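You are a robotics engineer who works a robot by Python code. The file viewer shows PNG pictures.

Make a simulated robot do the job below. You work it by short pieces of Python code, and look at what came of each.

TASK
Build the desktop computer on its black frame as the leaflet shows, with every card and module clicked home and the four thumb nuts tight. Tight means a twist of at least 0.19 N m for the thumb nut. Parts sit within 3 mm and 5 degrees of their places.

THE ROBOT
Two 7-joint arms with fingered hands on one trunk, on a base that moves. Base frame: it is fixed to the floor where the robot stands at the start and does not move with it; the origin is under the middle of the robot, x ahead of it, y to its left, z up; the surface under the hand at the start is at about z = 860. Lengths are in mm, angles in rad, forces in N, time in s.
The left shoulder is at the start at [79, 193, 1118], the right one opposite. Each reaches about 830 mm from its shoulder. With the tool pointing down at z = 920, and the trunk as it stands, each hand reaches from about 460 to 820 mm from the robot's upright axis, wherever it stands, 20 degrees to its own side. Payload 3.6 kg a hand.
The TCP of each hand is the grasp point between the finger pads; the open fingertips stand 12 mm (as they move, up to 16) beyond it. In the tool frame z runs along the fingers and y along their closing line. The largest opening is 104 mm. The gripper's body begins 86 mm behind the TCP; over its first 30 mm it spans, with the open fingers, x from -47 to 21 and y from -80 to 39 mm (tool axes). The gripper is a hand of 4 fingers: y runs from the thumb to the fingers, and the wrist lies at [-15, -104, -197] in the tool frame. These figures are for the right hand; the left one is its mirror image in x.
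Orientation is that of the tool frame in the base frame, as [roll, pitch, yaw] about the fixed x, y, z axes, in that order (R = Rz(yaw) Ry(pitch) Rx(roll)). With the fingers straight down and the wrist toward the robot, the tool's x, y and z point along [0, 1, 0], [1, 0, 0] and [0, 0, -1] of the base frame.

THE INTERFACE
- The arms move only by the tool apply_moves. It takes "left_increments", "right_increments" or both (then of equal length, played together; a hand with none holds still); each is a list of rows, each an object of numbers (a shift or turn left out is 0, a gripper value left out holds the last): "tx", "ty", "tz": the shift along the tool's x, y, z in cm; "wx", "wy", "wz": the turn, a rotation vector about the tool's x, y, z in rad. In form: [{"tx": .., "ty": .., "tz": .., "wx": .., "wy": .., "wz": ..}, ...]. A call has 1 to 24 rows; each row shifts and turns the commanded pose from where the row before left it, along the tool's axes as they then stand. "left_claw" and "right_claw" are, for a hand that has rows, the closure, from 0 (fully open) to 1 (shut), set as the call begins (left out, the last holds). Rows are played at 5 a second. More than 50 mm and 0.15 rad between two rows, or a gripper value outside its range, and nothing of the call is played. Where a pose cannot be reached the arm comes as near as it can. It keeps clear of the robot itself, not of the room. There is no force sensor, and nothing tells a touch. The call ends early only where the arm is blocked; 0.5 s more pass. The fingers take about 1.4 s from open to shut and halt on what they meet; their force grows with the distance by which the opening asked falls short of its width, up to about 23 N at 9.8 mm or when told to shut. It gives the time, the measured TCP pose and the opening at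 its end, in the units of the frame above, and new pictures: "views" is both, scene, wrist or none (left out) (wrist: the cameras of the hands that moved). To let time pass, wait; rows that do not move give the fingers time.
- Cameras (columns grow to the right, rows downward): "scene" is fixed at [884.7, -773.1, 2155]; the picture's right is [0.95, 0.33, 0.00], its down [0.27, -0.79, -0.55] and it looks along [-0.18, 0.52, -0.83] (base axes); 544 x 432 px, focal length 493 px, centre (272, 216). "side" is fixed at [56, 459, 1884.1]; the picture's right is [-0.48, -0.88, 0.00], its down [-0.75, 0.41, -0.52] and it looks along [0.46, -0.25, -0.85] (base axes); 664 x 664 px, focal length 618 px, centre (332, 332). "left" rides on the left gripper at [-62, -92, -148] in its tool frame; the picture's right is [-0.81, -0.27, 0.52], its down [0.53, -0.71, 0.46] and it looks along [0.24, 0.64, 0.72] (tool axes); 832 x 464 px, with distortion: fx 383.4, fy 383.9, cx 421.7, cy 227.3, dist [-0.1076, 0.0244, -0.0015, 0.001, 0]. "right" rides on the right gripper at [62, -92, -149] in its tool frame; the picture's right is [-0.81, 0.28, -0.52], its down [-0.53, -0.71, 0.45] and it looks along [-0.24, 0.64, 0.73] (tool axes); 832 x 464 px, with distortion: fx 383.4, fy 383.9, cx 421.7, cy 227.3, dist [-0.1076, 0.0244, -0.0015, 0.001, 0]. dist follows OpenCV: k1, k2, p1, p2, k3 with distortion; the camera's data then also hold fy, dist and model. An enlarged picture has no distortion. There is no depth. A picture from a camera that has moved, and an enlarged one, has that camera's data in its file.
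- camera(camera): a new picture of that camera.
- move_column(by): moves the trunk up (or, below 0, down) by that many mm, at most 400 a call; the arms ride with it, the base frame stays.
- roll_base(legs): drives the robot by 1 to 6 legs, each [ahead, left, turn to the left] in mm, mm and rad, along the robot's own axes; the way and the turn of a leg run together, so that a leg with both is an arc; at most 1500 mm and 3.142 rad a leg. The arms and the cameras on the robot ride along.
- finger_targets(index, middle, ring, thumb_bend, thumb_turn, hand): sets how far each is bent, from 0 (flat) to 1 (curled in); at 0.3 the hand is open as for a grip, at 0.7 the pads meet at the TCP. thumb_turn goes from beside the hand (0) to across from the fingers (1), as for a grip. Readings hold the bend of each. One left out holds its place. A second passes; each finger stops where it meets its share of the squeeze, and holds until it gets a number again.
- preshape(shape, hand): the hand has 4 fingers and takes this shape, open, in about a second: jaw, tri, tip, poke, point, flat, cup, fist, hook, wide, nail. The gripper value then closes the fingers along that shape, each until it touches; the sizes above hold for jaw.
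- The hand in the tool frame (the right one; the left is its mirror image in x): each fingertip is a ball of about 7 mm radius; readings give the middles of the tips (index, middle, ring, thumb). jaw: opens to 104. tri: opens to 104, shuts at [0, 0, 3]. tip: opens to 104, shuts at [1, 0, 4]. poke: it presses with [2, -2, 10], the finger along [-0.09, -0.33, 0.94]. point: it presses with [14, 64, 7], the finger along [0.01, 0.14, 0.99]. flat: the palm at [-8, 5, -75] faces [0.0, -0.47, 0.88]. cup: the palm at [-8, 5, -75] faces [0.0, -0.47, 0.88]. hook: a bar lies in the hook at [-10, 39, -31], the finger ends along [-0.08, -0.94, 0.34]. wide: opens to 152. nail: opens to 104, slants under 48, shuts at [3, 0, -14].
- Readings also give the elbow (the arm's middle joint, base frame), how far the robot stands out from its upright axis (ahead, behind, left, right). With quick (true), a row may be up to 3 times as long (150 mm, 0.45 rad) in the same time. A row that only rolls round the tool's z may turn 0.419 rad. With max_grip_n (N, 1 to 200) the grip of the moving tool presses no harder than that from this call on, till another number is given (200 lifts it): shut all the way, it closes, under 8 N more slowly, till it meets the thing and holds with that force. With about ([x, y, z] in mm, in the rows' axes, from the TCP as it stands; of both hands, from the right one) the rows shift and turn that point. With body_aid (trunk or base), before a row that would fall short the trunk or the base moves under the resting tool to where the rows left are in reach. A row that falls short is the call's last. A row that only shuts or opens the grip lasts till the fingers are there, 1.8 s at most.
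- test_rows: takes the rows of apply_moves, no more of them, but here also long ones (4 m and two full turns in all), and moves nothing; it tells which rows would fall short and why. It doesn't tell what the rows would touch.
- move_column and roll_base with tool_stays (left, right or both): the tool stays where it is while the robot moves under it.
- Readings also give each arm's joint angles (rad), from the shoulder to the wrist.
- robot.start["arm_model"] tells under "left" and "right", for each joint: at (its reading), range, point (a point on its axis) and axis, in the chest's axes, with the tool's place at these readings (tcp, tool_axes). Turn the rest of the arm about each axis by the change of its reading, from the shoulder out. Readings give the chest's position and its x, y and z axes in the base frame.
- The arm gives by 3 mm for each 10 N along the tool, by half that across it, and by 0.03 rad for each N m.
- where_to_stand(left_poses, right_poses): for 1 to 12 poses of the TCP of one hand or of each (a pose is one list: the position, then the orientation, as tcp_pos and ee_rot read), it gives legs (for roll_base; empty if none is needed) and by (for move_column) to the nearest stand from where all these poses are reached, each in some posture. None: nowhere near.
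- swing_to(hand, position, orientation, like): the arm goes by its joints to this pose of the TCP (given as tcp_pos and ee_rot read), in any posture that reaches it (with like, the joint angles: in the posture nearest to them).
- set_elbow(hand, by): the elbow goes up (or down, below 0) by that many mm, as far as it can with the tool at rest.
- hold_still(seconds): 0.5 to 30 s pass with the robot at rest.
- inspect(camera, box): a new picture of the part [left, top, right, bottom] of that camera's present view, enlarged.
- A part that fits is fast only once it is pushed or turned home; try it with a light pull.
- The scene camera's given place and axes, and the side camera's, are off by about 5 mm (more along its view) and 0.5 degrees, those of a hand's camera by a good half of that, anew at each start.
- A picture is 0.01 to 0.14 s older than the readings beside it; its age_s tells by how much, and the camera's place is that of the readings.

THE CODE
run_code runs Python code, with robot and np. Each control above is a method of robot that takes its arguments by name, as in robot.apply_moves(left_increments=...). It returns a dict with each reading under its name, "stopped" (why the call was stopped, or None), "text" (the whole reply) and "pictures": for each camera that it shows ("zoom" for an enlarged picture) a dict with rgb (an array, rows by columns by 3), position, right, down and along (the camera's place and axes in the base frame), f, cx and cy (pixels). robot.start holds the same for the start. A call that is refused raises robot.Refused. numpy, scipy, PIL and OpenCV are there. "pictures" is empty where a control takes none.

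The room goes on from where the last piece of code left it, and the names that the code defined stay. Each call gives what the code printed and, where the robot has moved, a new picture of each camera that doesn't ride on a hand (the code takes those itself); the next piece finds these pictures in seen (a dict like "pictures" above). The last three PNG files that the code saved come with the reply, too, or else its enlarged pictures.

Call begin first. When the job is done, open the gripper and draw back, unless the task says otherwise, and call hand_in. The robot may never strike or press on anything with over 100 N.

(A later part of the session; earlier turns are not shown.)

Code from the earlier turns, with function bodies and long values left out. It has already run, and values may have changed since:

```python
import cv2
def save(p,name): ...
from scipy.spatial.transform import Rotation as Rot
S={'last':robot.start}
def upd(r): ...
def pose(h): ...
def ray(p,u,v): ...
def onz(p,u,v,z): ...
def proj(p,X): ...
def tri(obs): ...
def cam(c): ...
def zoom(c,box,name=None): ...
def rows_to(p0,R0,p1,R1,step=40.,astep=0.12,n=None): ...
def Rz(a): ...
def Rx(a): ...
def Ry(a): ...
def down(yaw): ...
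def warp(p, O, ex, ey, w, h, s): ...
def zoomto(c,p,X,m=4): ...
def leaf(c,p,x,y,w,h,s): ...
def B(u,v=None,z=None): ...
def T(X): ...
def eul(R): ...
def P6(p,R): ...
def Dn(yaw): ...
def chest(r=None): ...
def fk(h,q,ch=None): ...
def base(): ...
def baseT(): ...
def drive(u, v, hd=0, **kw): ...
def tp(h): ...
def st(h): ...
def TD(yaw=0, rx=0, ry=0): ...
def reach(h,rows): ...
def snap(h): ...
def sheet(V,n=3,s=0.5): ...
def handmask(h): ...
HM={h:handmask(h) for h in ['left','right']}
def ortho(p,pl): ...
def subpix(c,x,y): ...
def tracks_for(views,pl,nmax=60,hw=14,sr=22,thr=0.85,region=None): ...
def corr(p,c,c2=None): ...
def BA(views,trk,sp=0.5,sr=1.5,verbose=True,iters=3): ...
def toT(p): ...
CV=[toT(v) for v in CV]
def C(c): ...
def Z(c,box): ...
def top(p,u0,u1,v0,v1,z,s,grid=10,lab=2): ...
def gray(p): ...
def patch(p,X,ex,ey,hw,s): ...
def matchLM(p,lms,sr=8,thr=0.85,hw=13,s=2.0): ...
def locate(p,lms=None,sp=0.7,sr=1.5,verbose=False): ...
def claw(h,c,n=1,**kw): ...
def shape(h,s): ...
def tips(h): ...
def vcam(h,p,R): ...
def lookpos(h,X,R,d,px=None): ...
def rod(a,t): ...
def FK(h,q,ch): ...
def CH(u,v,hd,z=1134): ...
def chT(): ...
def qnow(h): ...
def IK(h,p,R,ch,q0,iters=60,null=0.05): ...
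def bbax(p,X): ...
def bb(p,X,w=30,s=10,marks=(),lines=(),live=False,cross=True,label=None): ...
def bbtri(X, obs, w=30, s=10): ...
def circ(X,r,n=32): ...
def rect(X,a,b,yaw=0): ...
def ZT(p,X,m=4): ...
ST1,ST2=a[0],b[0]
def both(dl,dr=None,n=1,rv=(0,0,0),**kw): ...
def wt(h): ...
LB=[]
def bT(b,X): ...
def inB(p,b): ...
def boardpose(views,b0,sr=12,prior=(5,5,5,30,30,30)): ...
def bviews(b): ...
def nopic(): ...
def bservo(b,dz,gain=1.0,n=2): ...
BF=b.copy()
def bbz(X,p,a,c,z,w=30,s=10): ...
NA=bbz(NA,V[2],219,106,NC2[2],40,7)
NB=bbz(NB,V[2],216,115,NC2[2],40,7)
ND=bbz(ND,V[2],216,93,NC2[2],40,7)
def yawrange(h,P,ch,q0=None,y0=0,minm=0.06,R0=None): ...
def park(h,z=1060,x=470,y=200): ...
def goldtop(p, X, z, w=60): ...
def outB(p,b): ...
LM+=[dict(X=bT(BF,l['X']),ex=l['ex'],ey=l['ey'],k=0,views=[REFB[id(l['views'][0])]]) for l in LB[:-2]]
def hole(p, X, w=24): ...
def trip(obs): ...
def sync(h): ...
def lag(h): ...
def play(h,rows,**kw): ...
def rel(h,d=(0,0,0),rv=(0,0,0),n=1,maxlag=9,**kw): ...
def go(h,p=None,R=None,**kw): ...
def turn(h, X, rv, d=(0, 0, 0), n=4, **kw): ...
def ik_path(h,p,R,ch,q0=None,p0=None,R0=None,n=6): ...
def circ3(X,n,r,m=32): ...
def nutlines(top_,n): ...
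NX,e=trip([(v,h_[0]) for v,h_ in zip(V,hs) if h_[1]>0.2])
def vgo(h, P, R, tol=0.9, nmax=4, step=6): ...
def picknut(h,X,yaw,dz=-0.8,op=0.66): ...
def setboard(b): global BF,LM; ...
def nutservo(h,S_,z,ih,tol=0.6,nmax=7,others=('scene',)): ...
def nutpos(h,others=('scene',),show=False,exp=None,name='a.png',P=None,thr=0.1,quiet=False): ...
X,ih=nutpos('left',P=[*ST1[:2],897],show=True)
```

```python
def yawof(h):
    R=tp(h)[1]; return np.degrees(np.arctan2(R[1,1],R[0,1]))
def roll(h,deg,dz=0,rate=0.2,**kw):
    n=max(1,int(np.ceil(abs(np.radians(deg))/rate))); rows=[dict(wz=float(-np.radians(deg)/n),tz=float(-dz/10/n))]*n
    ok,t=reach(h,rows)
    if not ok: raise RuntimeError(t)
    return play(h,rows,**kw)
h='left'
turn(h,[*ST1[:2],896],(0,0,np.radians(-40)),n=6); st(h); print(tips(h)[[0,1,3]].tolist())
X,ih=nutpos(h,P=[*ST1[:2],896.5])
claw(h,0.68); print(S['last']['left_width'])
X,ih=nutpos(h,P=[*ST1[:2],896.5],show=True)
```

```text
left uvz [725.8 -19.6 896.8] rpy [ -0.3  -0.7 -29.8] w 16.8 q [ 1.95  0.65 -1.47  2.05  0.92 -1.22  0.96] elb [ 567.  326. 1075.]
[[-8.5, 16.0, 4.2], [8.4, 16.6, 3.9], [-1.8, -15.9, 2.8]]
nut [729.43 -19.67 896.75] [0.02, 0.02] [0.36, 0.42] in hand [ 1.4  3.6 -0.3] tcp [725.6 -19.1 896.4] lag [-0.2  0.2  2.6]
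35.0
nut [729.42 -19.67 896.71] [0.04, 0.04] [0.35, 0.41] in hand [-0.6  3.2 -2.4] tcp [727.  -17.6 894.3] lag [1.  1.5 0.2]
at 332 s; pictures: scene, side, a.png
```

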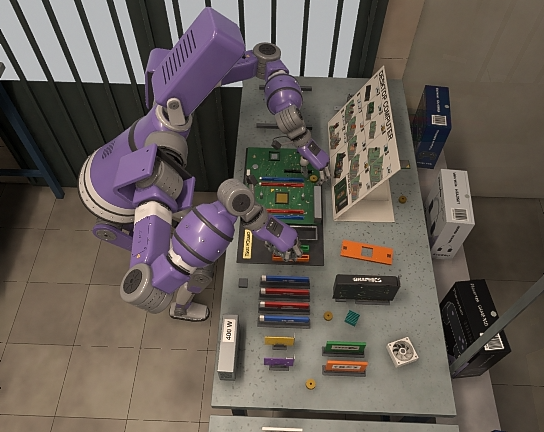

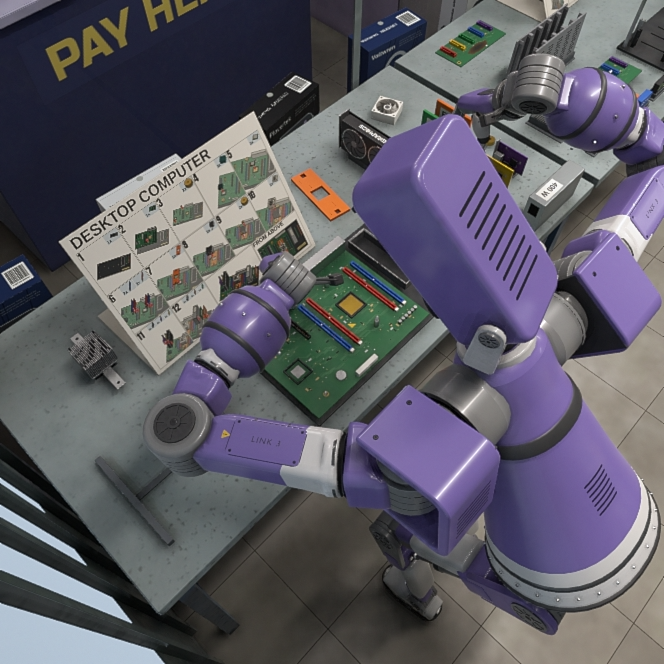

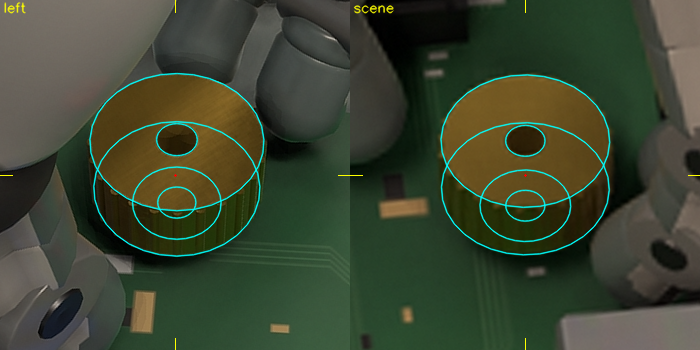

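```python
def nutz(S_,z,cams=('scene',),hand=None):
    out=[]
    for c in cams:
        v=locate(C(c)) if c in HM else C(c); P,s_,_=hole(v,[*S_[:2],z],10)
        d=P-v['position']; t=((np.array(S_[:2])-v['position'][:2])@d[:2])/(d[:2]@d[:2]); out.append(round(float(v['position'][2]+t*d[2]),2) if s_>0.1 else None)
    return out
def stroke(h,S_,ztop,y0,y1,grip=12,press=0.8,op=0.68,lift=6,verbose=True,rate=0.14,dzg=-1.0):
    P=np.array([*S_[:2],ztop+dzg])
    p,R=tp(h); ya=yawof(h)
    if y0-ya>170 or y0-ya<-10:
        ya+=360*round((y0-ya-80)/360)
    n=max(2,int(np.ceil(abs(np.radians(y0-ya))/0.14))); rows=rows_to(p,R,P+[0,0,lift],R,n=1); pp,RR=P+[0,0,lift],R
    for i in range(1,n+1):
        R2=TD(ya+(y0-ya)*i/n); rows+=rows_to(pp,RR,pp,R2,n=1); RR=R2
    ok,t=reach(h,rows)
    if not ok: raise RuntimeError(t)
    play(h,rows); sync(h)
    go(h,P,TD(y0),check=False,step=4)
    d=P-tp(h)[0]
    if np.linalg.norm(d)>1.5: rel(h,0.7*d)
    sync(h); claw(h,1,max_grip_n=grip); t0=tips(h).copy(); off=P-tp(h)[0]
    turn(h,P,(0,0,np.radians(y1-y0)),d=(0,0,-press),n=int(np.ceil(abs(np.radians(y1-y0))/rate)))
    t1=tips(h).copy(); L=lag(h); dy=(yawof(h)-y1+180)%360-180
    claw(h,op)
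    if verbose: print('off',off.round(1),'lag',L.round(1),'dyaw',round(dy,1),'tips0',t0[[0,1,3]].tolist(),'tips1',t1[[0,1,3]].tolist())
    return t0,t1
zt=896.7
for i in range(3):
    stroke('left',ST1,zt,80,-30); z=nutz(ST1,zt,('scene','left')); print(z)
    zt=np.clip(np.mean([a for a in z if a is not None]),893.5,897)
X,ih=nutpos(h,P=[*ST1[:2],zt],show=True)
```

```text
off [-1.   0.7 -0.1] lag [-1.  -1.7  1.3] dyaw -0.0 tips0 [[-9.3, 15.1, 3.5], [9.2, 16.4, 3.0], [-0.2, -17.1, 2.5]] tips1 [[-9.3, 15.1, 3.5], [9.2, 16.4, 3.0], [1.0, -16.1, 1.9]]
[896.17, 896.43]
off [-0.2 -0.4 -0.5] lag [ 0.8 -1.2  0.8] dyaw -0.4 tips0 [[-8.5, 13.8, 4.2], [8.7, 14.6, 3.4], [-0.3, -19.8, 2.6]] tips1 [[-9.2, 13.1, 3.6], [9.1, 12.9, 4.8], [-0.5, -18.2, 3.1]]
[895.9, 896.21]
off [-0.4 -1.6 -1.1] lag [ 0.3 -0.3 -0.5] dyaw -0.2 tips0 [[-9.0, 12.7, 4.2], [8.6, 12.4, 4.4], [-0.6, -19.5, 2.5]] tips1 [[-8.6, 11.6, 5.3], [8.6, 12.4, 4.4], [-1.5, -19.7, 3.0]]
[895.7, 895.93]
nut [729.43 -19.67 896.  ] [0.03, 0.03] [0.29, 0.46] in hand [-0.9  0.3 -3.6] tcp [729.6 -18.8 892.4] lag [ 0.5  1.8 -1.7]
at 365 s; pictures: scene, side, a.png
```

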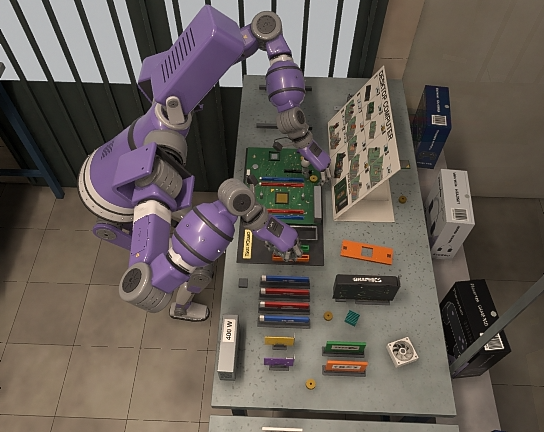

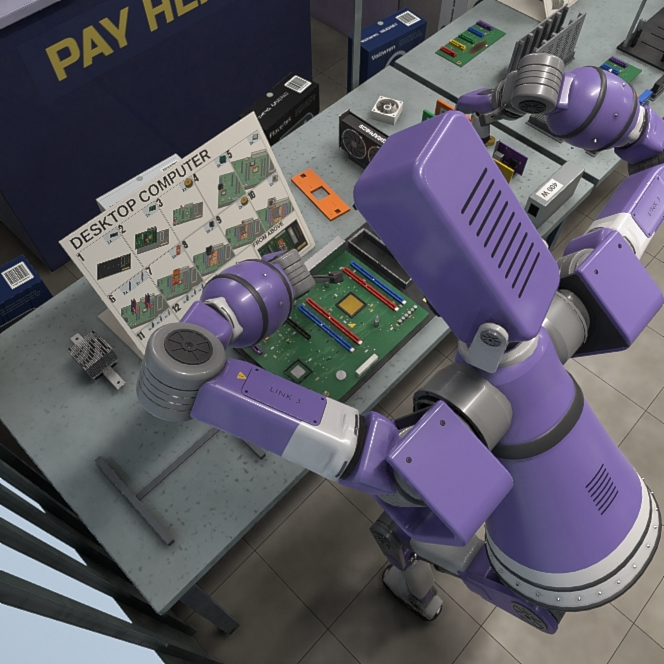

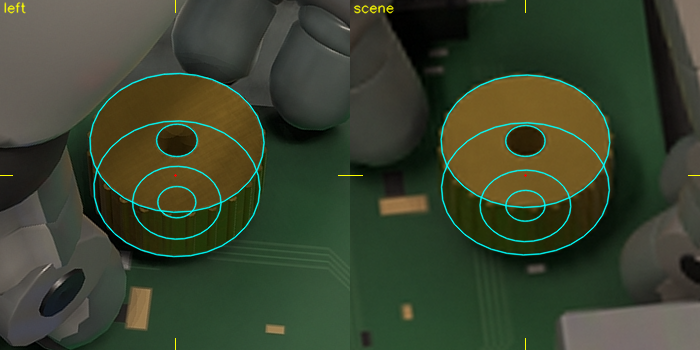

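```python
hist=[895.7]
for i in range(11):
    t0,t1=stroke('left',ST1,zt,80,-30,verbose=False); z=nutz(ST1,zt,('scene','left'))
    print(z,'dx',(t1-t0)[[0,1,3],0].round(1),'dy',(t1-t0)[[0,1,3],1].round(1))
    zt=np.clip(np.mean([a for a in z if a is not None]),893.5,897); hist.append(z[0])
    if z[0] is not None and hist[-2]-z[0]<0.1 and z[0]<894.4: break
X,ih=nutpos(h,P=[*ST1[:2],zt],show=True)
```

```text
[895.48, 895.79] dx [-0.3 -0.3 -1.8] dy [ 0.5 -0.6  2.8]
[895.2, 895.48] dx [-0.6  0.  -1.2] dy [ 1.6 -1.3  1.5]
[894.98, 895.24] dx [-2.4  0.9  0.6] dy [-1.4 -0.5  1.3]
[894.77, 895.1] dx [-0.9 -1.2  0. ] dy [ 2.1 -1.1  0. ]
[894.55, 894.8] dx [0.  0.  0.1] dy [0.  0.  1.4]
[894.26, 894.51] dx [-0.1  0.5  1. ] dy [-0.2  0.1  3.6]
[894.05, 894.3] dx [-0.1  0.2 -0.6] dy [ 1.1 -0.9 -0.3]
[893.85, 894.07] dx [-0.8  1.6  0. ] dy [ 0.2 -2.4  2.5]
[893.58, 893.87] dx [-0.2  0.1  1.2] dy [2.1 0.7 1.5]
[893.35, 893.56] dx [-0.2  0.1 -0.7] dy [-1.1 -2.8  1.4]
[893.3, 893.5] dx [-0.9 -0.1 -2.4] dy [ 0.9 -1.3  0.5]
nut [729.41 -19.71 893.63] [0.05, 0.05] [0.3, 0.45] in hand [ 0.1 -1.1 -2.1] tcp [730.3 -20.3 891.6] lag [-1.2 -0.1 -0.5]
at 483 s; pictures: scene, side, a.png
```

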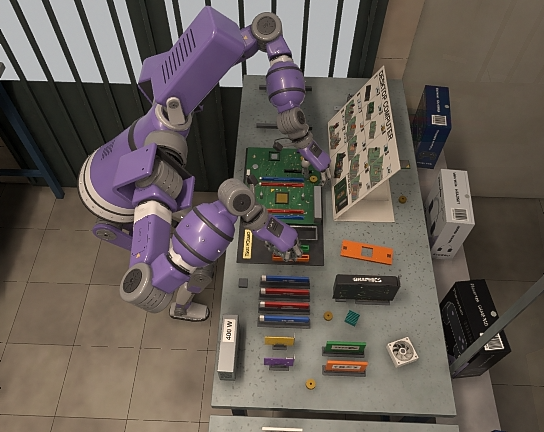

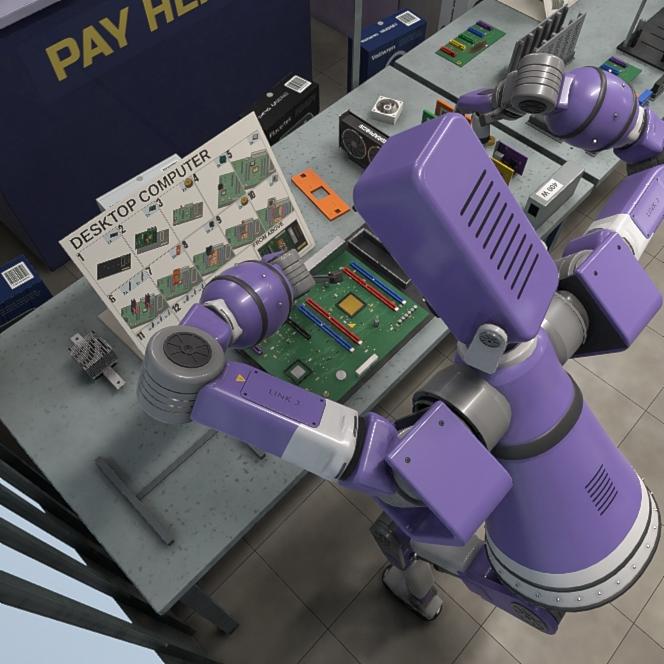

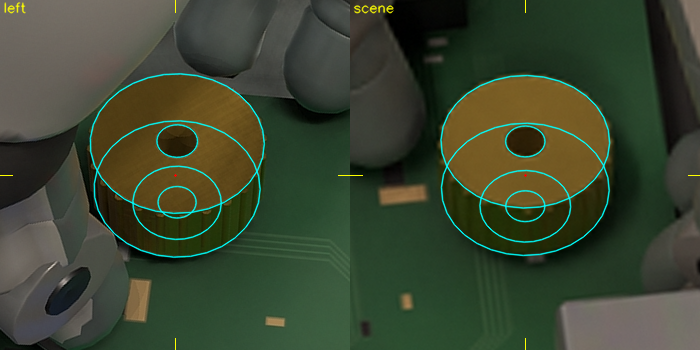

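```python
def nutangle(p,S_,z):
    X=np.array([*S_[:2],z]); zz=ZT(p,[X+[a*15,b_*15,0] for a in(-1,1) for b_ in(-1,1)]); P,_,_=hole(p,X,8); s=12
    im=top(zz,P[0]-15,P[0]+15,P[1]-15,P[1]+15,z,s,grid=0); g=im.astype(np.float32).sum(2)
    a=np.radians(np.arange(0,360,0.5)); ring=np.mean([cv2.remap(g,(180-.5-r*s*np.sin(a))[None].astype(np.float32),(180-.5-r*s*np.cos(a))[None].astype(np.float32),cv2.INTER_LINEAR)[0] for r in (12.05,12.2,12.35)],0)
    ring=ring-cv2.GaussianBlur(ring[None],(0,0),15)[0]; F=[np.sum(ring*np.exp(1j*k*a)) for k in range(16,33)]; k=16+int(np.argmax(np.abs(F)))
    yy,xx=np.mgrid[-180:180,-180:180]; m=((np.hypot(xx,yy)>4*s)&(np.hypot(xx,yy)<10.5*s)).astype(np.float32)
    hp=cv2.GaussianBlur(g,(0,0),1.5)-cv2.GaussianBlur(g,(0,0),5); gx=cv2.Sobel(hp,-1,1,0); gy=cv2.Sobel(hp,-1,0,1); mag=np.hypot(gx,gy); m*=cv2.erode((mag<np.percentile(mag[m>0],50)*5).astype(np.uint8),np.ones((21,21),np.uint8))
    c=np.sum(m*(gx+1j*gy)**2)
    return k,round(float(np.degrees(np.angle(F[24-16]))/24),1),round(float(-np.degrees(np.angle(c))/2),1),round(float(abs(c)/np.sum(m*mag**2)),2),im
ims=[]
def ang(S_,z,h='left'):
    a=nutangle(C('scene'),S_,z); b_=nutangle(locate(C(h)),S_,z); ims.append(b_[4]); return a[:4],b_[:4]
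zt=893.5; print(ang(ST1,zt))
for i in range(3):
    t0,t1=stroke('left',ST1,zt,10,-30,grip=200,press=0.3,rate=0.08); print(nutz(ST1,zt,('scene','left')),ang(ST1,zt))
save(sheet(ims,4,0.8),'a.png')
```

```text
((24, -5.7, 80.2, 0.1), (24, -5.8, -35.7, 0.28))
off [ 0.  -0.5  0.9] lag [-0.3  0.8  1.5] dyaw 0.0 tips0 [[-8.5, 16.9, 4.4], [8.7, 15.2, 3.8], [0.4, -19.3, 4.1]] tips1 [[-8.9, 16.1, 4.3], [9.7, 12.1, 2.7], [-2.8, -15.9, 2.6]]
[893.24, 893.49] ((24, -1.7, -83.1, 0.07), (24, -2.2, -39.9, 0.25))
off [1.1 0.1 0.6] lag [3.2 1.5 0.3] dyaw 0.8 tips0 [[-8.9, 14.0, 4.2], [9.3, 13.6, 2.7], [0.5, -17.9, 3.4]] tips1 [[-10.8, 14.6, 4.8], [8.9, 11.2, 3.0], [-1.8, -15.4, 3.3]]
[893.23, 893.42] ((24, -0.2, 78.2, 0.08), (24, -0.8, -37.7, 0.3))
off [-1.3  0.6 -1.1] lag [ 0.9  3.1 -0.9] dyaw 0.3 tips0 [[-9.0, 18.8, 3.9], [9.3, 16.5, 4.1], [0.9, -19.7, 3.0]] tips1 [[-9.9, 16.0, 4.1], [9.7, 11.2, 3.2], [-5.7, -15.8, 2.6]]
Traceback (most recent call last):
  File "code63", line 16, in <module>
    t0,t1=stroke('left',ST1,zt,10,-30,grip=200,press=0.3,rate=0.08); print(nutz(ST1,zt,('scene','left')),ang(ST1,zt))
                                                                                                         ~~~^^^^^^^^
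  File "code63", line 13, in ang
    a=nutangle(C('scene'),S_,z); b_=nutangle(locate(C(h)),S_,z); ims.append(b_[4]); return a[:4],b_[:4]
  File "code63", line 8, in nutangle
    hp=cv2.GaussianBlur(g,(0,0),1.5)-cv2.GaussianBlur(g,(0,0),5); gx=cv2.Sobel(hp,-1,1,0); gy=cv2.Sobel(hp,-1,0,1); mag=np.hypot(gx,gy); m*=cv2.erode((mag<np.percentile(mag[m>0],50)*5).astype(np.uint8),np.ones((21,21),np.uint8))
                                                                                                                                                                         ~~~^^^^^
IndexError: boolean index did not match indexed array along axis 1; size of axis is 359 but size of corresponding boolean axis is 360
at 505 s; pictures: scene, side, 1189_zoom.png, 1191_zoom.png, 1192_zoom.png
```

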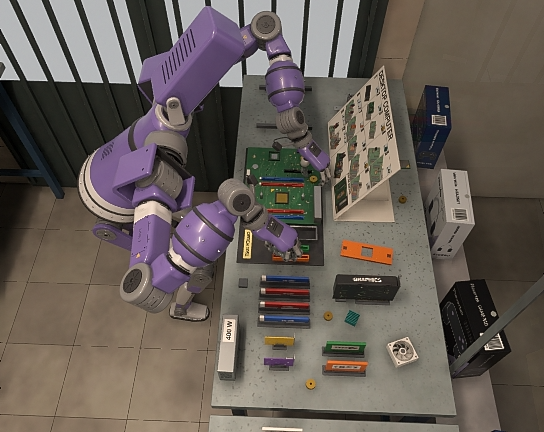

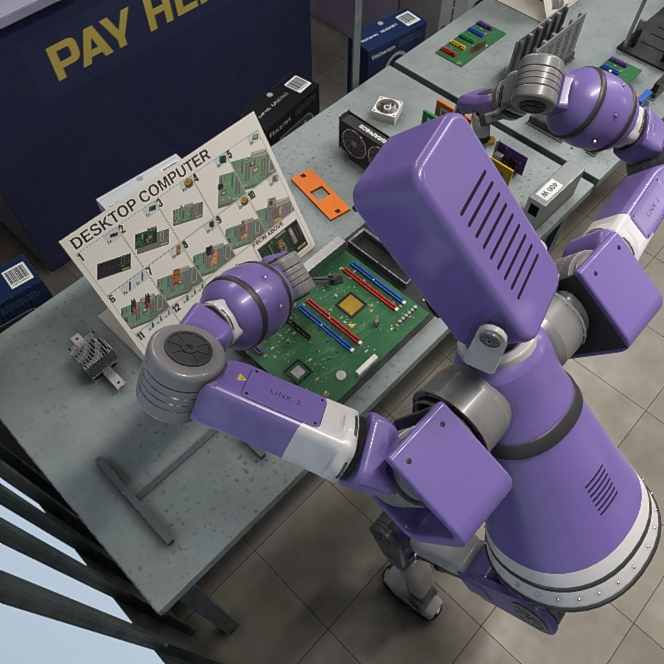

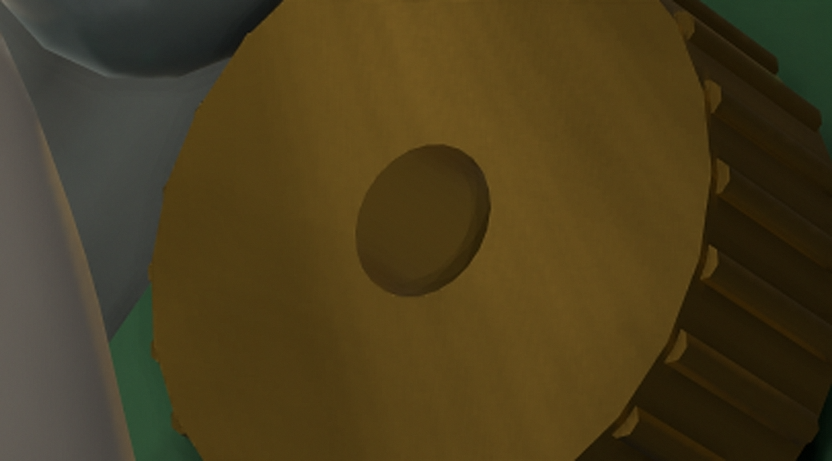

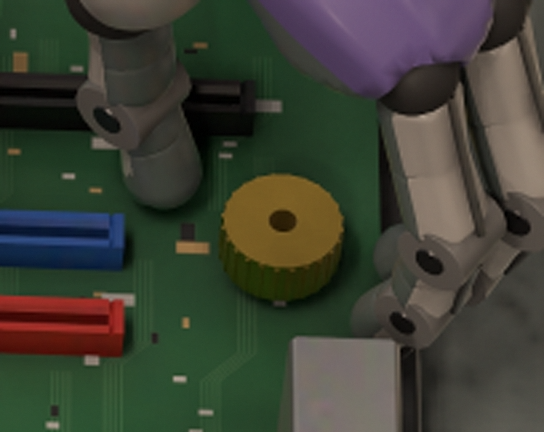

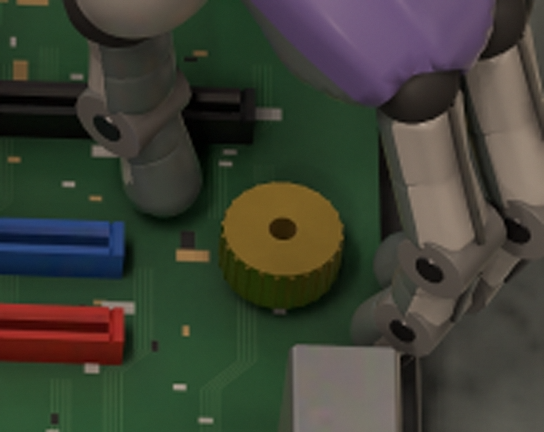

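```python
def warp(p,O,ex,ey,w,h,s):
    W,H=int(round(w*s)),int(round(h*s))
    gx,gy=np.meshgrid((np.arange(W)+.5)/s,(np.arange(H)+.5)/s)
    X=np.array(O)+gx.reshape(-1,1)*np.array(ex)+gy.reshape(-1,1)*np.array(ey)
    uv=proj(p,X).reshape(H,W,2).astype(np.float32)-0.5
    return cv2.remap(p['rgb'],uv[...,0],uv[...,1],cv2.INTER_CUBIC)
def ribs(S_,z,h='left'):
    return [nutangle(v,S_,z)[:2] for v in (C('scene'),locate(C(h)))]
print('before',ribs(ST1,zt),nutz(ST1,zt,('scene','left')))
P=np.array([*ST1[:2],zt-1])
go(h,P+[0,0,6],TD(-30)); go(h,P+[0,0,6],TD(20)); vgo(h,P,TD(20),tol=1.2); claw(h,1,max_grip_n=200); print('gripped',ribs(ST1,zt),tips(h)[[0,1,3]].tolist())
for i in range(10):
    turn(h,P,(0,0,np.radians(-4)),n=2); print(round(yawof(h),1),ribs(ST1,zt),tips(h)[[0,1,3]].tolist())
claw(h,0.68); print('after',ribs(ST1,zt),nutz(ST1,zt,('scene','left'))); nopic()
```

```text
before [(24, -7.2), (24, -7.1)] [893.21, 893.49]
gripped [(24, -6.7), (24, 7.2)] [[-9.7, 13.5, 4.1], [9.2, 13.7, 3.5], [-0.2, -17.4, 2.4]]
15.8 [(24, -7.0), (24, 7.0)] [[-9.2, 14.4, 4.9], [9.3, 13.0, 3.6], [-2.4, -16.6, 4.0]]
12.3 [(24, 7.4), (24, 6.4)] [[-9.2, 14.4, 4.9], [9.5, 12.6, 3.3], [-2.5, -15.4, 2.4]]
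8.4 [(24, 7.0), (24, 6.6)] [[-11.2, 12.6, 4.5], [8.7, 13.3, 4.3], [-2.7, -16.0, 3.3]]
4.4 [(24, 4.5), (22, 4.0)] [[-11.2, 12.6, 4.5], [8.7, 13.3, 4.3], [-2.7, -16.0, 3.3]]
0.5 [(24, 1.4), (25, 0.1)] [[-11.2, 12.6, 4.5], [9.5, 14.1, 4.6], [-2.7, -16.0, 3.3]]
-3.7 [(24, -1.0), (23, -1.6)] [[-8.8, 14.2, 5.1], [10.7, 14.0, 4.0], [-2.7, -16.0, 3.3]]
-8.1 [(24, -1.0), (23, -2.7)] [[-8.0, 14.0, 4.0], [9.8, 14.8, 4.3], [-2.0, -16.4, 2.6]]
-11.7 [(24, -2.9), (26, -3.0)] [[-10.0, 13.0, 3.9], [9.8, 14.8, 4.3], [5.2, -16.3, 2.4]]
-15.7 [(24, -2.9), (24, -2.6)] [[-10.0, 13.0, 3.9], [9.3, 14.5, 4.7], [3.3, -15.8, 2.4]]
-19.7 [(24, -3.0), (24, -4.4)] [[-11.3, 13.5, 4.3], [9.3, 14.5, 4.7], [-0.2, -16.2, 2.3]]
after [(24, -2.4), (25, -2.9)] [893.21, 893.47]
at 519 s; pictures: scene, side
```

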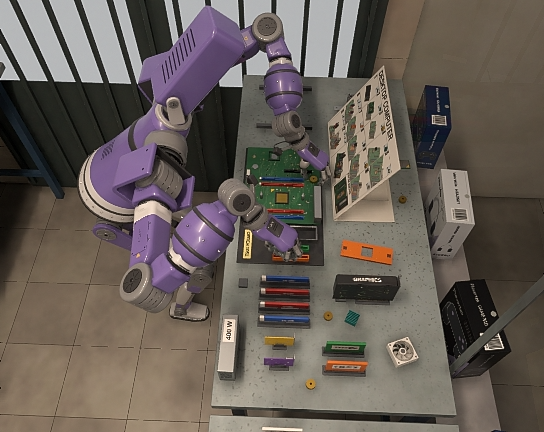

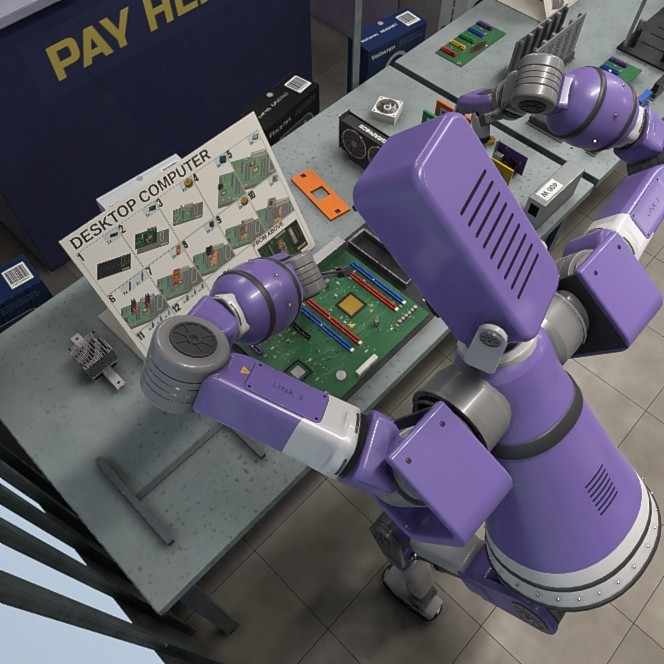

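```python
def vyaw(h):
    R=locate(C(h))['tcp'][1]; return np.degrees(np.arctan2(R[1,1],R[0,1]))
def tighten(h,S_,zt,y0,dy=28,op=0.68,dzg=-1.0,lift=6):
    P=np.array([*S_[:2],zt+dzg]); p,R=tp(h)
    go(h,P+[0,0,lift],R,check=False); go(h,P+[0,0,lift],TD(y0)); vgo(h,P,TD(y0),tol=1.0,nmax=3); claw(h,1,max_grip_n=200); a0=vyaw(h)
    turn(h,P,(0,0,np.radians(-dy)),n=int(dy/3)); a1=vyaw(h); t1=tips(h)[[0,1,3]]
    claw(h,op); a2=vyaw(h); r_=nutangle(C('scene'),S_,zt)[:2]
    print('turned %.2f springback %.2f deg = %.2f Nm'%(a1-a0,a2-a1,-np.radians(a2-a1)/0.03),'ribs',r_,'z',nutz(S_,zt),t1.tolist()); return r_[1]
for i in range(4): tighten('left',ST1,zt,15)
nopic()
```

```text
turned -27.54 springback -0.87 deg = 0.51 Nm ribs (24, -4.6) z [893.19] [[-9.4, 14.9, 4.2], [10.4, 10.7, 2.8], [-5.7, -16.7, 2.8]]
turned -27.19 springback -0.72 deg = 0.42 Nm ribs (24, 6.1) z [893.18] [[-8.8, 16.0, 3.7], [8.6, 12.2, 2.4], [-4.7, -15.2, 3.2]]
turned -27.73 springback -0.49 deg = 0.29 Nm ribs (24, 1.6) z [893.19] [[-9.1, 16.4, 4.7], [9.1, 12.2, 3.0], [-5.1, -16.4, 3.2]]
turned -27.31 springback -0.46 deg = 0.27 Nm ribs (24, 1.3) z [893.19] [[-8.8, 16.6, 4.4], [9.2, 11.9, 2.4], [-6.1, -16.0, 2.4]]
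at 555 s; pictures: scene, side
```

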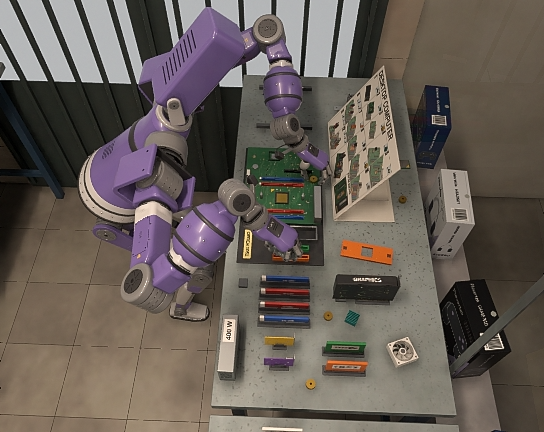

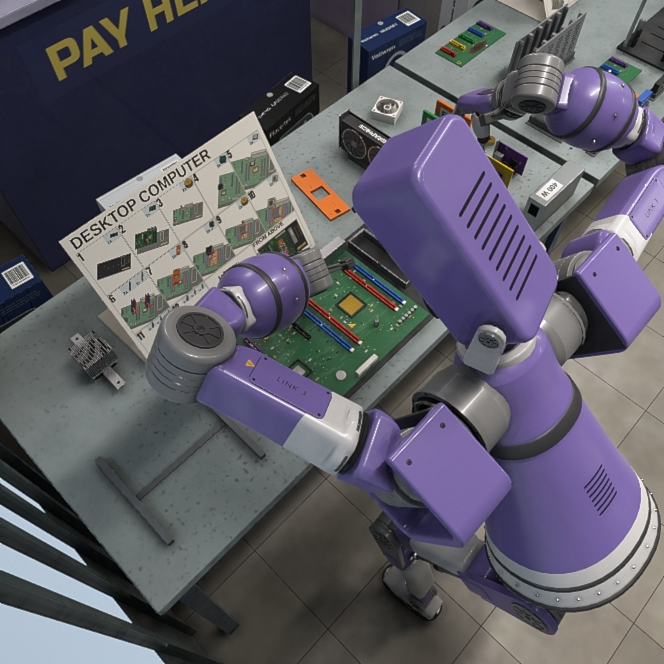

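```python
rel('left',(0,0,30),n=2); go('left',(690,60,1000),TD(0)); park('left'); park('right')
drive(120,-380,0); sync('left'); sync('right')
park('left',y=330); park('right',y=330)
sd=C('side'); sc2=C('scene')
cs=[[470,-720,870],[1000,-720,870],[1000,-320,870],[470,-320,870]]
ZS=ZT(sc2,cs); ZD=ZT(sd,cs)
save(top(ZS,470,1010,-720,-180,875,2,grid=10,lab=5),'a.png')
```

```text
base (array([ 119.83 , -392.647]), np.float64(0.16276210564709714)) None
at 566 s; pictures: scene, side, a.png
```

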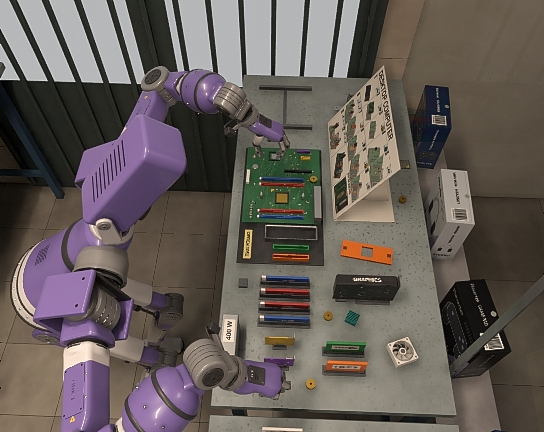

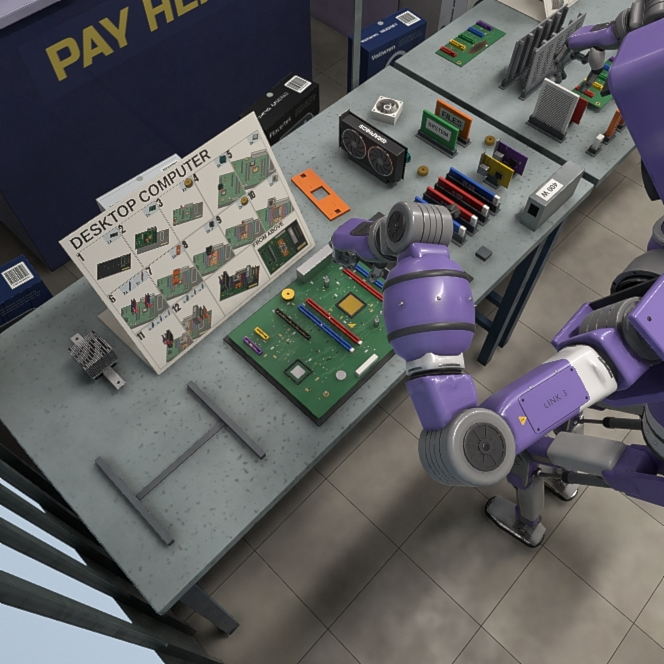

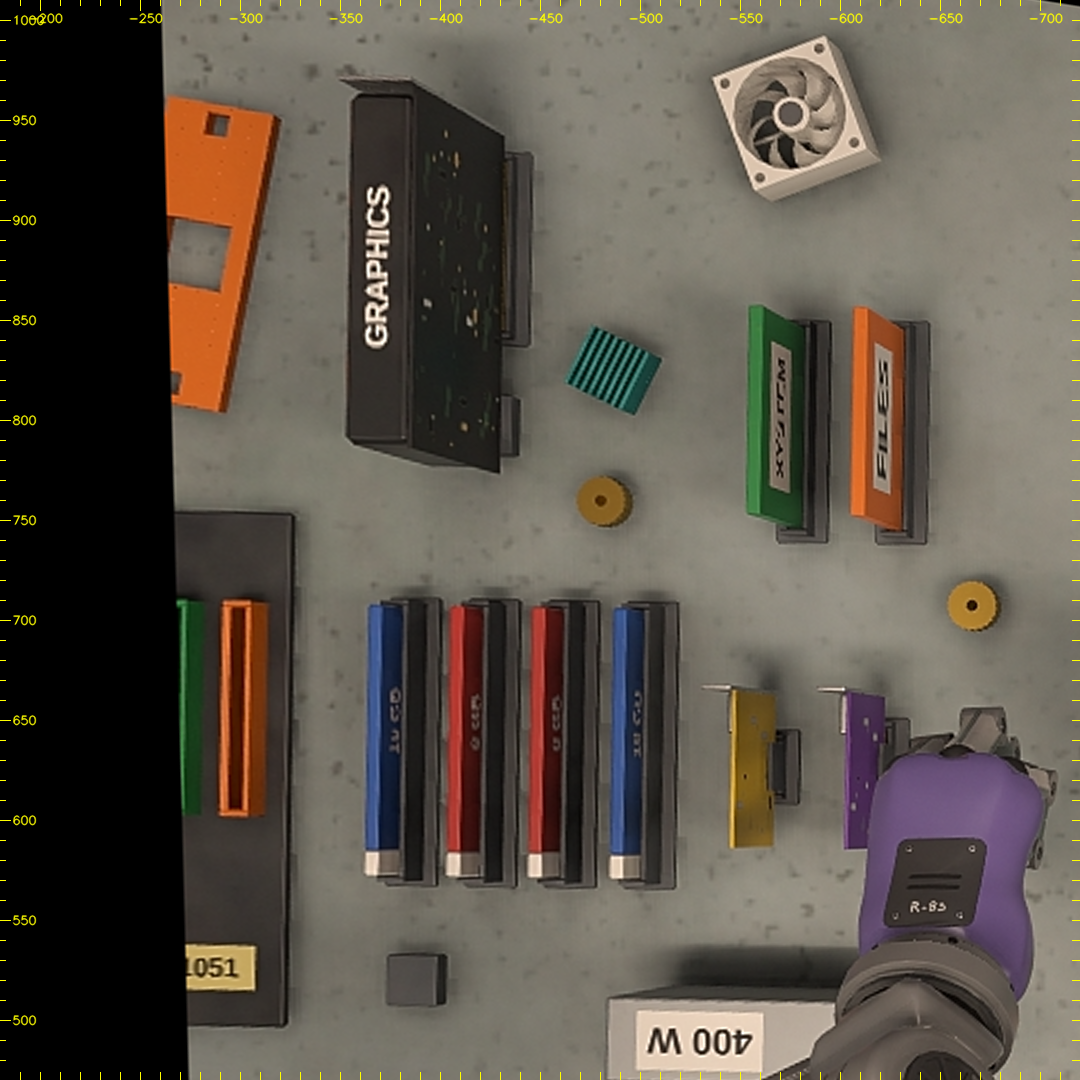

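```python
NB[2]=NA[2]=ND[2]=874.0
go('right',(700,-690,1000),TD(-5)); st('right')
picknut('right',NB,-5); st('right')
go('right',(690,-680,1020),TD(-5))
X,ih=nutpos('right',show=True)
```

```text
right uvz [ 700.7 -692.4 1000.1] rpy [ 0.1  0.  -4.8] w 33.4 q [ 2.28  1.14 -1.55  1.81 -1.91  1.25 -2.34] elb [ 358. -852. 1152.]
seen [ 704.9 -665.5  874. ] 0.37
Traceback (most recent call last):
  File "code67", line 4, in <module>
    picknut('right',NB,-5); st('right')
    ~~~~~~~^^^^^^^^^^^^^^^
  File "code57", line 14, in picknut
    if s_<0.2 or np.linalg.norm(P-X)>2: raise RuntimeError('nut not where expected')
                                        ^^^^^^^^^^^^^^^^^^^^^^^^^^^^^^^^^^^^^^^^^^^^
RuntimeError: nut not where expected
at 570 s; pictures: scene, side, 1426_zoom.png
```

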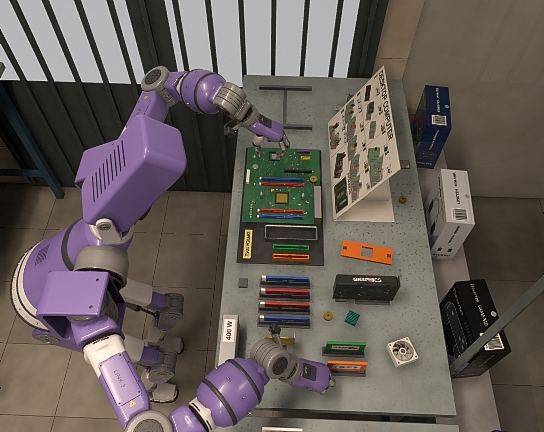

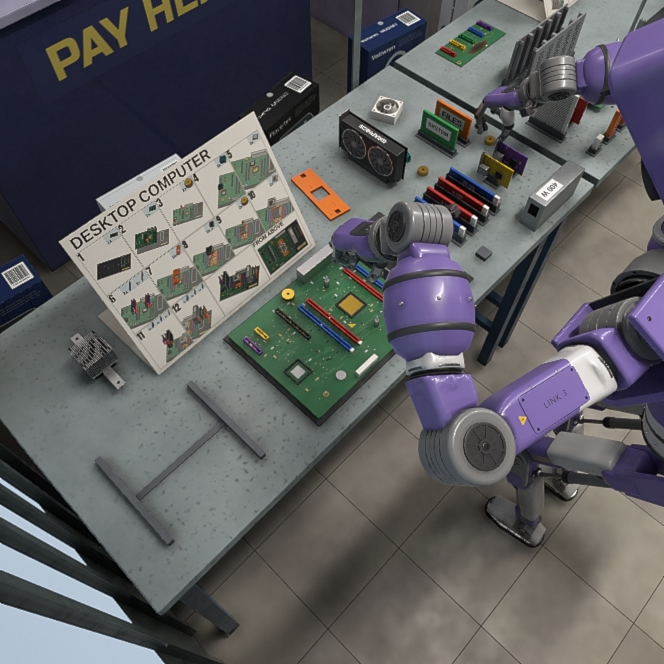

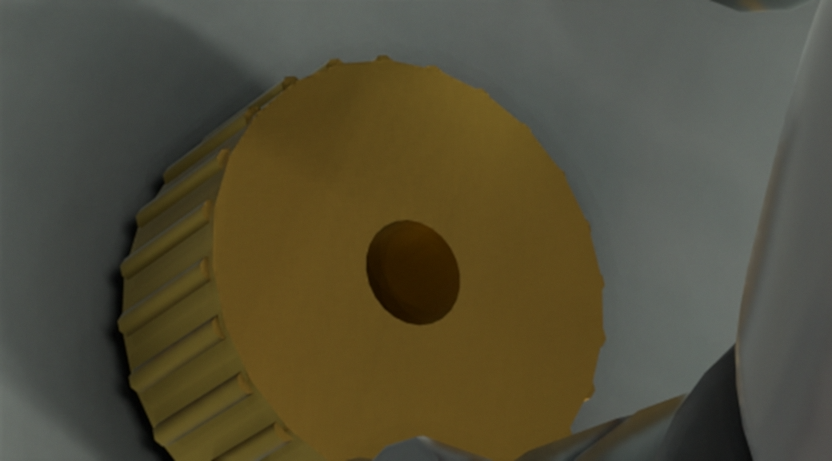

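```python
def picknut(h,X,yaw,dz=-0.8,op=0.66,R=None,approach=True):
    R=TD(yaw) if R is None else R; X=np.array(X,float); Pg=X+[0,0,dz]
    if approach: go(h,Pg+[0,0,45],R)
    claw(h,op,max_grip_n=12); q=vgo(h,Pg+[0,0,19],R,tol=1.2,step=12)
    P,s_,im=hole(q,X,16); print('seen',P.round(1),round(s_,2),q['nLM'])
    if s_<0.15 or np.linalg.norm(P-X)>4: raise RuntimeError('nut not where expected')
    Pg=0.7*P+0.3*X+[0,0,dz]
    rel(h,Pg-q['tcp'][0],n=4); q=locate(C(h)); d=Pg-q['tcp'][0]
    if np.linalg.norm(d)>1.3: rel(h,d*0.8)
    claw(h,1,max_grip_n=12); print(tips(h)[[0,1,3]].tolist()); rel(h,(0,0,24),n=3)
picknut('right',NB,-5,approach=False); st('right')
go('right',(700,-675,1030),TD(-5))
X,ih=nutpos('right',('side',),show=True)
```

```text
seen [ 706.5 -666.9  874. ] 0.37 0
[[9.3, 14.3, 4.5], [-8.6, 15.2, 5.4], [0.1, -19.4, 3.6]]
right uvz [ 707.5 -666.3  897.1] rpy [-0.4  0.  -4.9] w 16.4 q [ 2.12  1.09 -1.66  1.84 -2.13  1.09 -2.15] elb [ 374. -842. 1115.]
nut [ 700.45 -676.47 1030.16] [0.12, 0.12] [0.41, 0.49] in hand [ 0.9  0.7 -0.9] tcp [ 699.6 -677.3 1029.3] lag [0. 0. 0.]
at 575 s; pictures: scene, side, a.png
```

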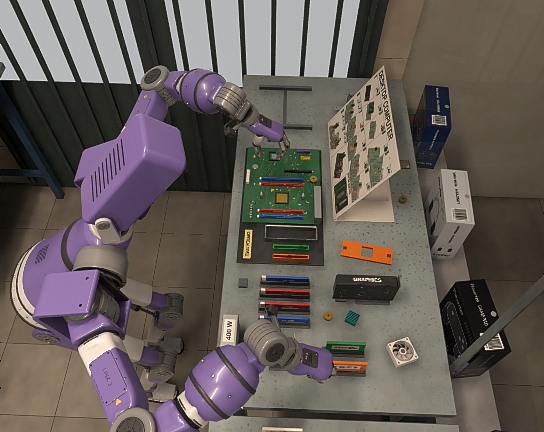

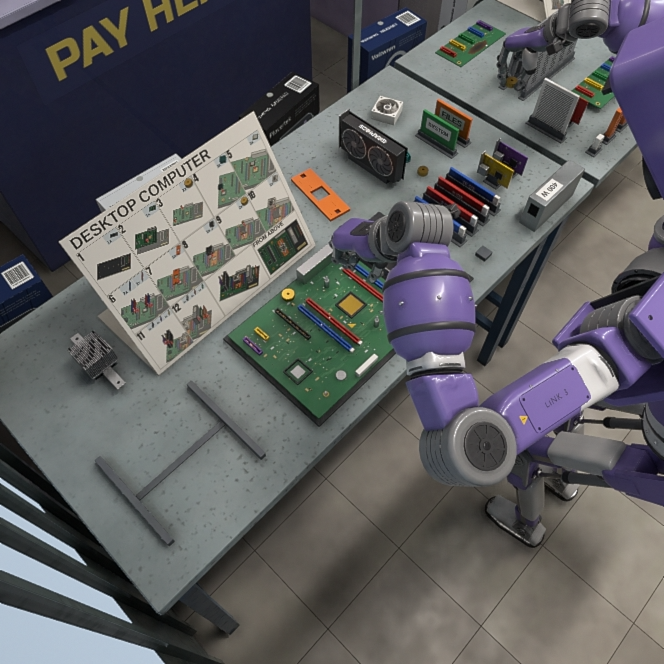

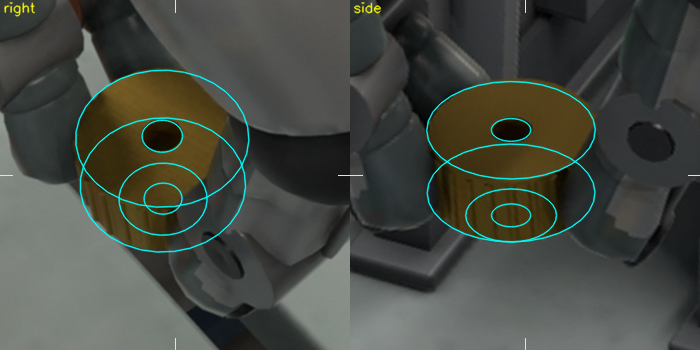

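```python
park('right'); park('left',y=300)
drive(40,-130,0); sync('left'); sync('right')
go('left',(540,270,960),TD(5)); st('left')
go('right',(520,0,980),TD(30)); go('right',(*ST2[:2],925),TD(30)); go('right',(*ST2[:2],910),TD(30),step=8); st('right')
X,ih=nutpos('right',('left','side','scene'),show=True,exp=ih)
```

```text
base (array([  42.858, -126.011]), np.float64(0.27735366467326017)) None
left uvz [541.4 270.6 957.1] rpy [0.1 0.1 5. ] w 33.0 q [ 2.3   1.51 -1.66  1.97  1.26 -1.1   0.62] elb [ 165.  377. 1133.]
right uvz [532.5  79.5 908.4] rpy [ 0.3  0.1 29.9] w 15.5 q [ 2.09 -0.04 -1.62  1.55 -2.18  1.24 -1.95] elb [ 429. -273. 1118.]
nut [531.75  78.19 912.28] [2.06, 7.55, 3.11, 3.37] [0.47, 0.69, 0.52, 0.26] in hand [-0.9 -1.2 -3.3] tcp [532.4  79.6 909. ] lag [0. 0. 0.]
  rejected
at 586 s; pictures: scene, side, a.png
```

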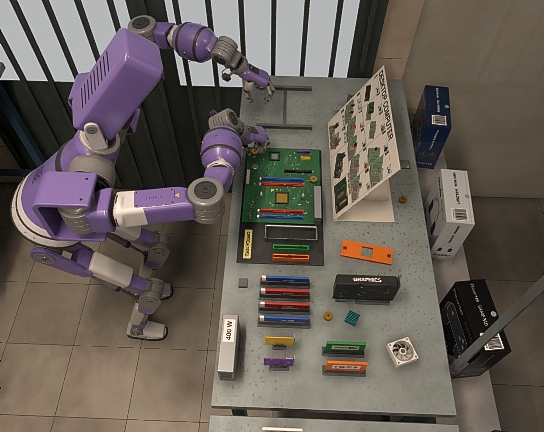

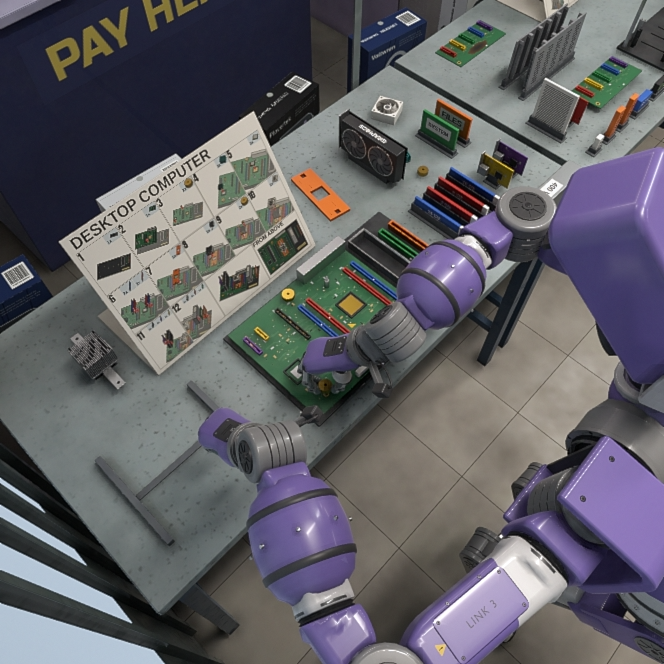

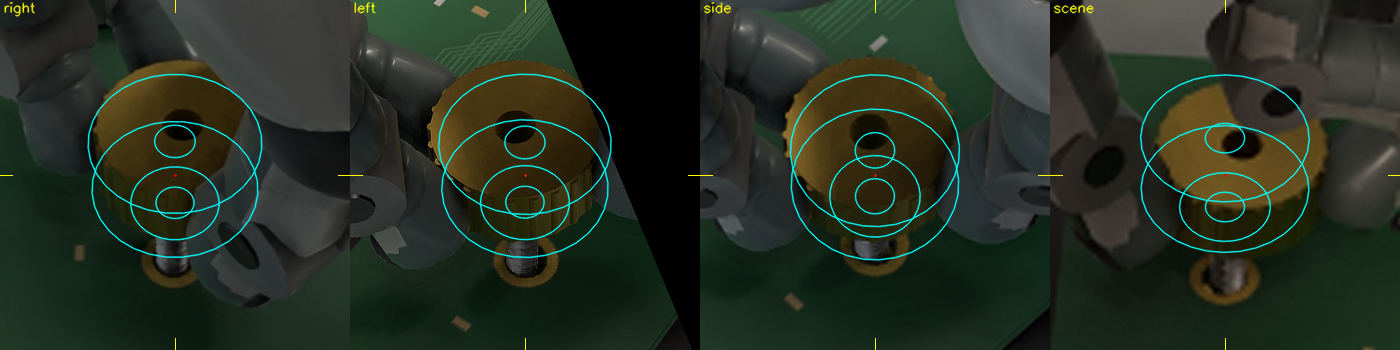

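```python
import itertools
def rtrip(ob,P,tol=0.6,far=5):
    for k in range(len(ob),1,-1):
        best=None
        for sub in itertools.combinations(ob,k):
            X,e=trip(sub); D=np.array([(X-p['position'])/np.linalg.norm(X-p['position']) for p,_ in sub])
            if (D@D.T).min()>np.cos(np.radians(22)) or max(e)>tol or np.linalg.norm(X-P)>far: continue
            if best is None or max(e)<max(best[1]): best=(X,e)
        if best: return best
    return None,None
def nutpos(h,others=('scene',),show=False,exp=None,name='a.png',P=None,thr=0.1,quiet=False):
    q=locate(C(h))
    if P is None: P=q['tcp'][0]+q['tcp'][1]@(np.array([0,0,-1.]) if exp is None else exp)
    P=np.array(P,float)
    V=[q]+[locate(C(c)) if c in HM else C(c) for c in others]; hs=[hole(v,P,12) for v in V]
    X,e=rtrip([(v,h_[0]) for v,h_ in zip(V,hs) if h_[1]>thr],P); ih=None if X is None else q['tcp'][1].T@(X-q['tcp'][0])
    if not quiet: print('nut',X,e,'in hand',None if X is None else ih.round(1),'lag',lag(h).round(1))
    if show: save(sheet([bb(v,P-[0,0,8],50,5,live=True,lines=nutlines(P if X is None else X,[0,0,1.])) for v in V],len(V),1),name)
    return X,ih
def nutdown(h,S_,ztouch,ih,others):
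    X,ih=nutservo(h,S_,ztouch+2,ih,others=others); sync(h)
    for i in range(5):
        rel(h,(*np.clip(0.4*(S_-X)[:2],-.6,.6),-2.2)); X2,ih2=nutpos(h,others,show=True,exp=ih)
        if X2 is None: break
        X,ih=X2,ih2
        if lag(h)[2]>2.5 or X[2]<ztouch-4.8: break
    return X,ih
OT=('left','side','scene')
X,ih=nutdown('right',ST2,902,np.array([0,1,-1.]),OT)
```

```text
nut [535.    79.44 910.12] [0.23, 0.13, 0.13] in hand [-1.5  2.2 -1.1] lag [0. 0. 0.]
nut [534.11  81.12 905.41] [0.23, 0.2, 0.1, 0.32] in hand [-1.1  3.  -2.8] lag [ 0.8  0.  -0.1]
nut [532.67  81.1  905.21] [0.11, 0.21, 0.36, 0.1] in hand [-1.4  2.5 -0.8] lag [-0.6  0.2  1.1]
nut [532.55  80.98 902.77] [0.07, 0.07, 0.04, 0.06] in hand [-0.7  1.9 -1.4] lag [ 1.  -0.   0.1]
nut [532.65  81.02 899.51] [0.08, 0.04, 0.1, 0.05] in hand [-1.5  0.3 -3.7] lag [ 1.1  0.6 -2.1]
nut [532.78  81.13 897.85] [0.07, 0.1, 0.1, 0.06] in hand [-1.7  1.  -1.9] lag [ 1.2  0.3 -1.3]
nut [532.99  81.11 896.95] [0.13, 0.08, 0.09, 0.12] in hand [-2.2  0.3 -1.8] lag [2.9 0.9 0.8]
at 590 s; pictures: scene, side, a.png
```

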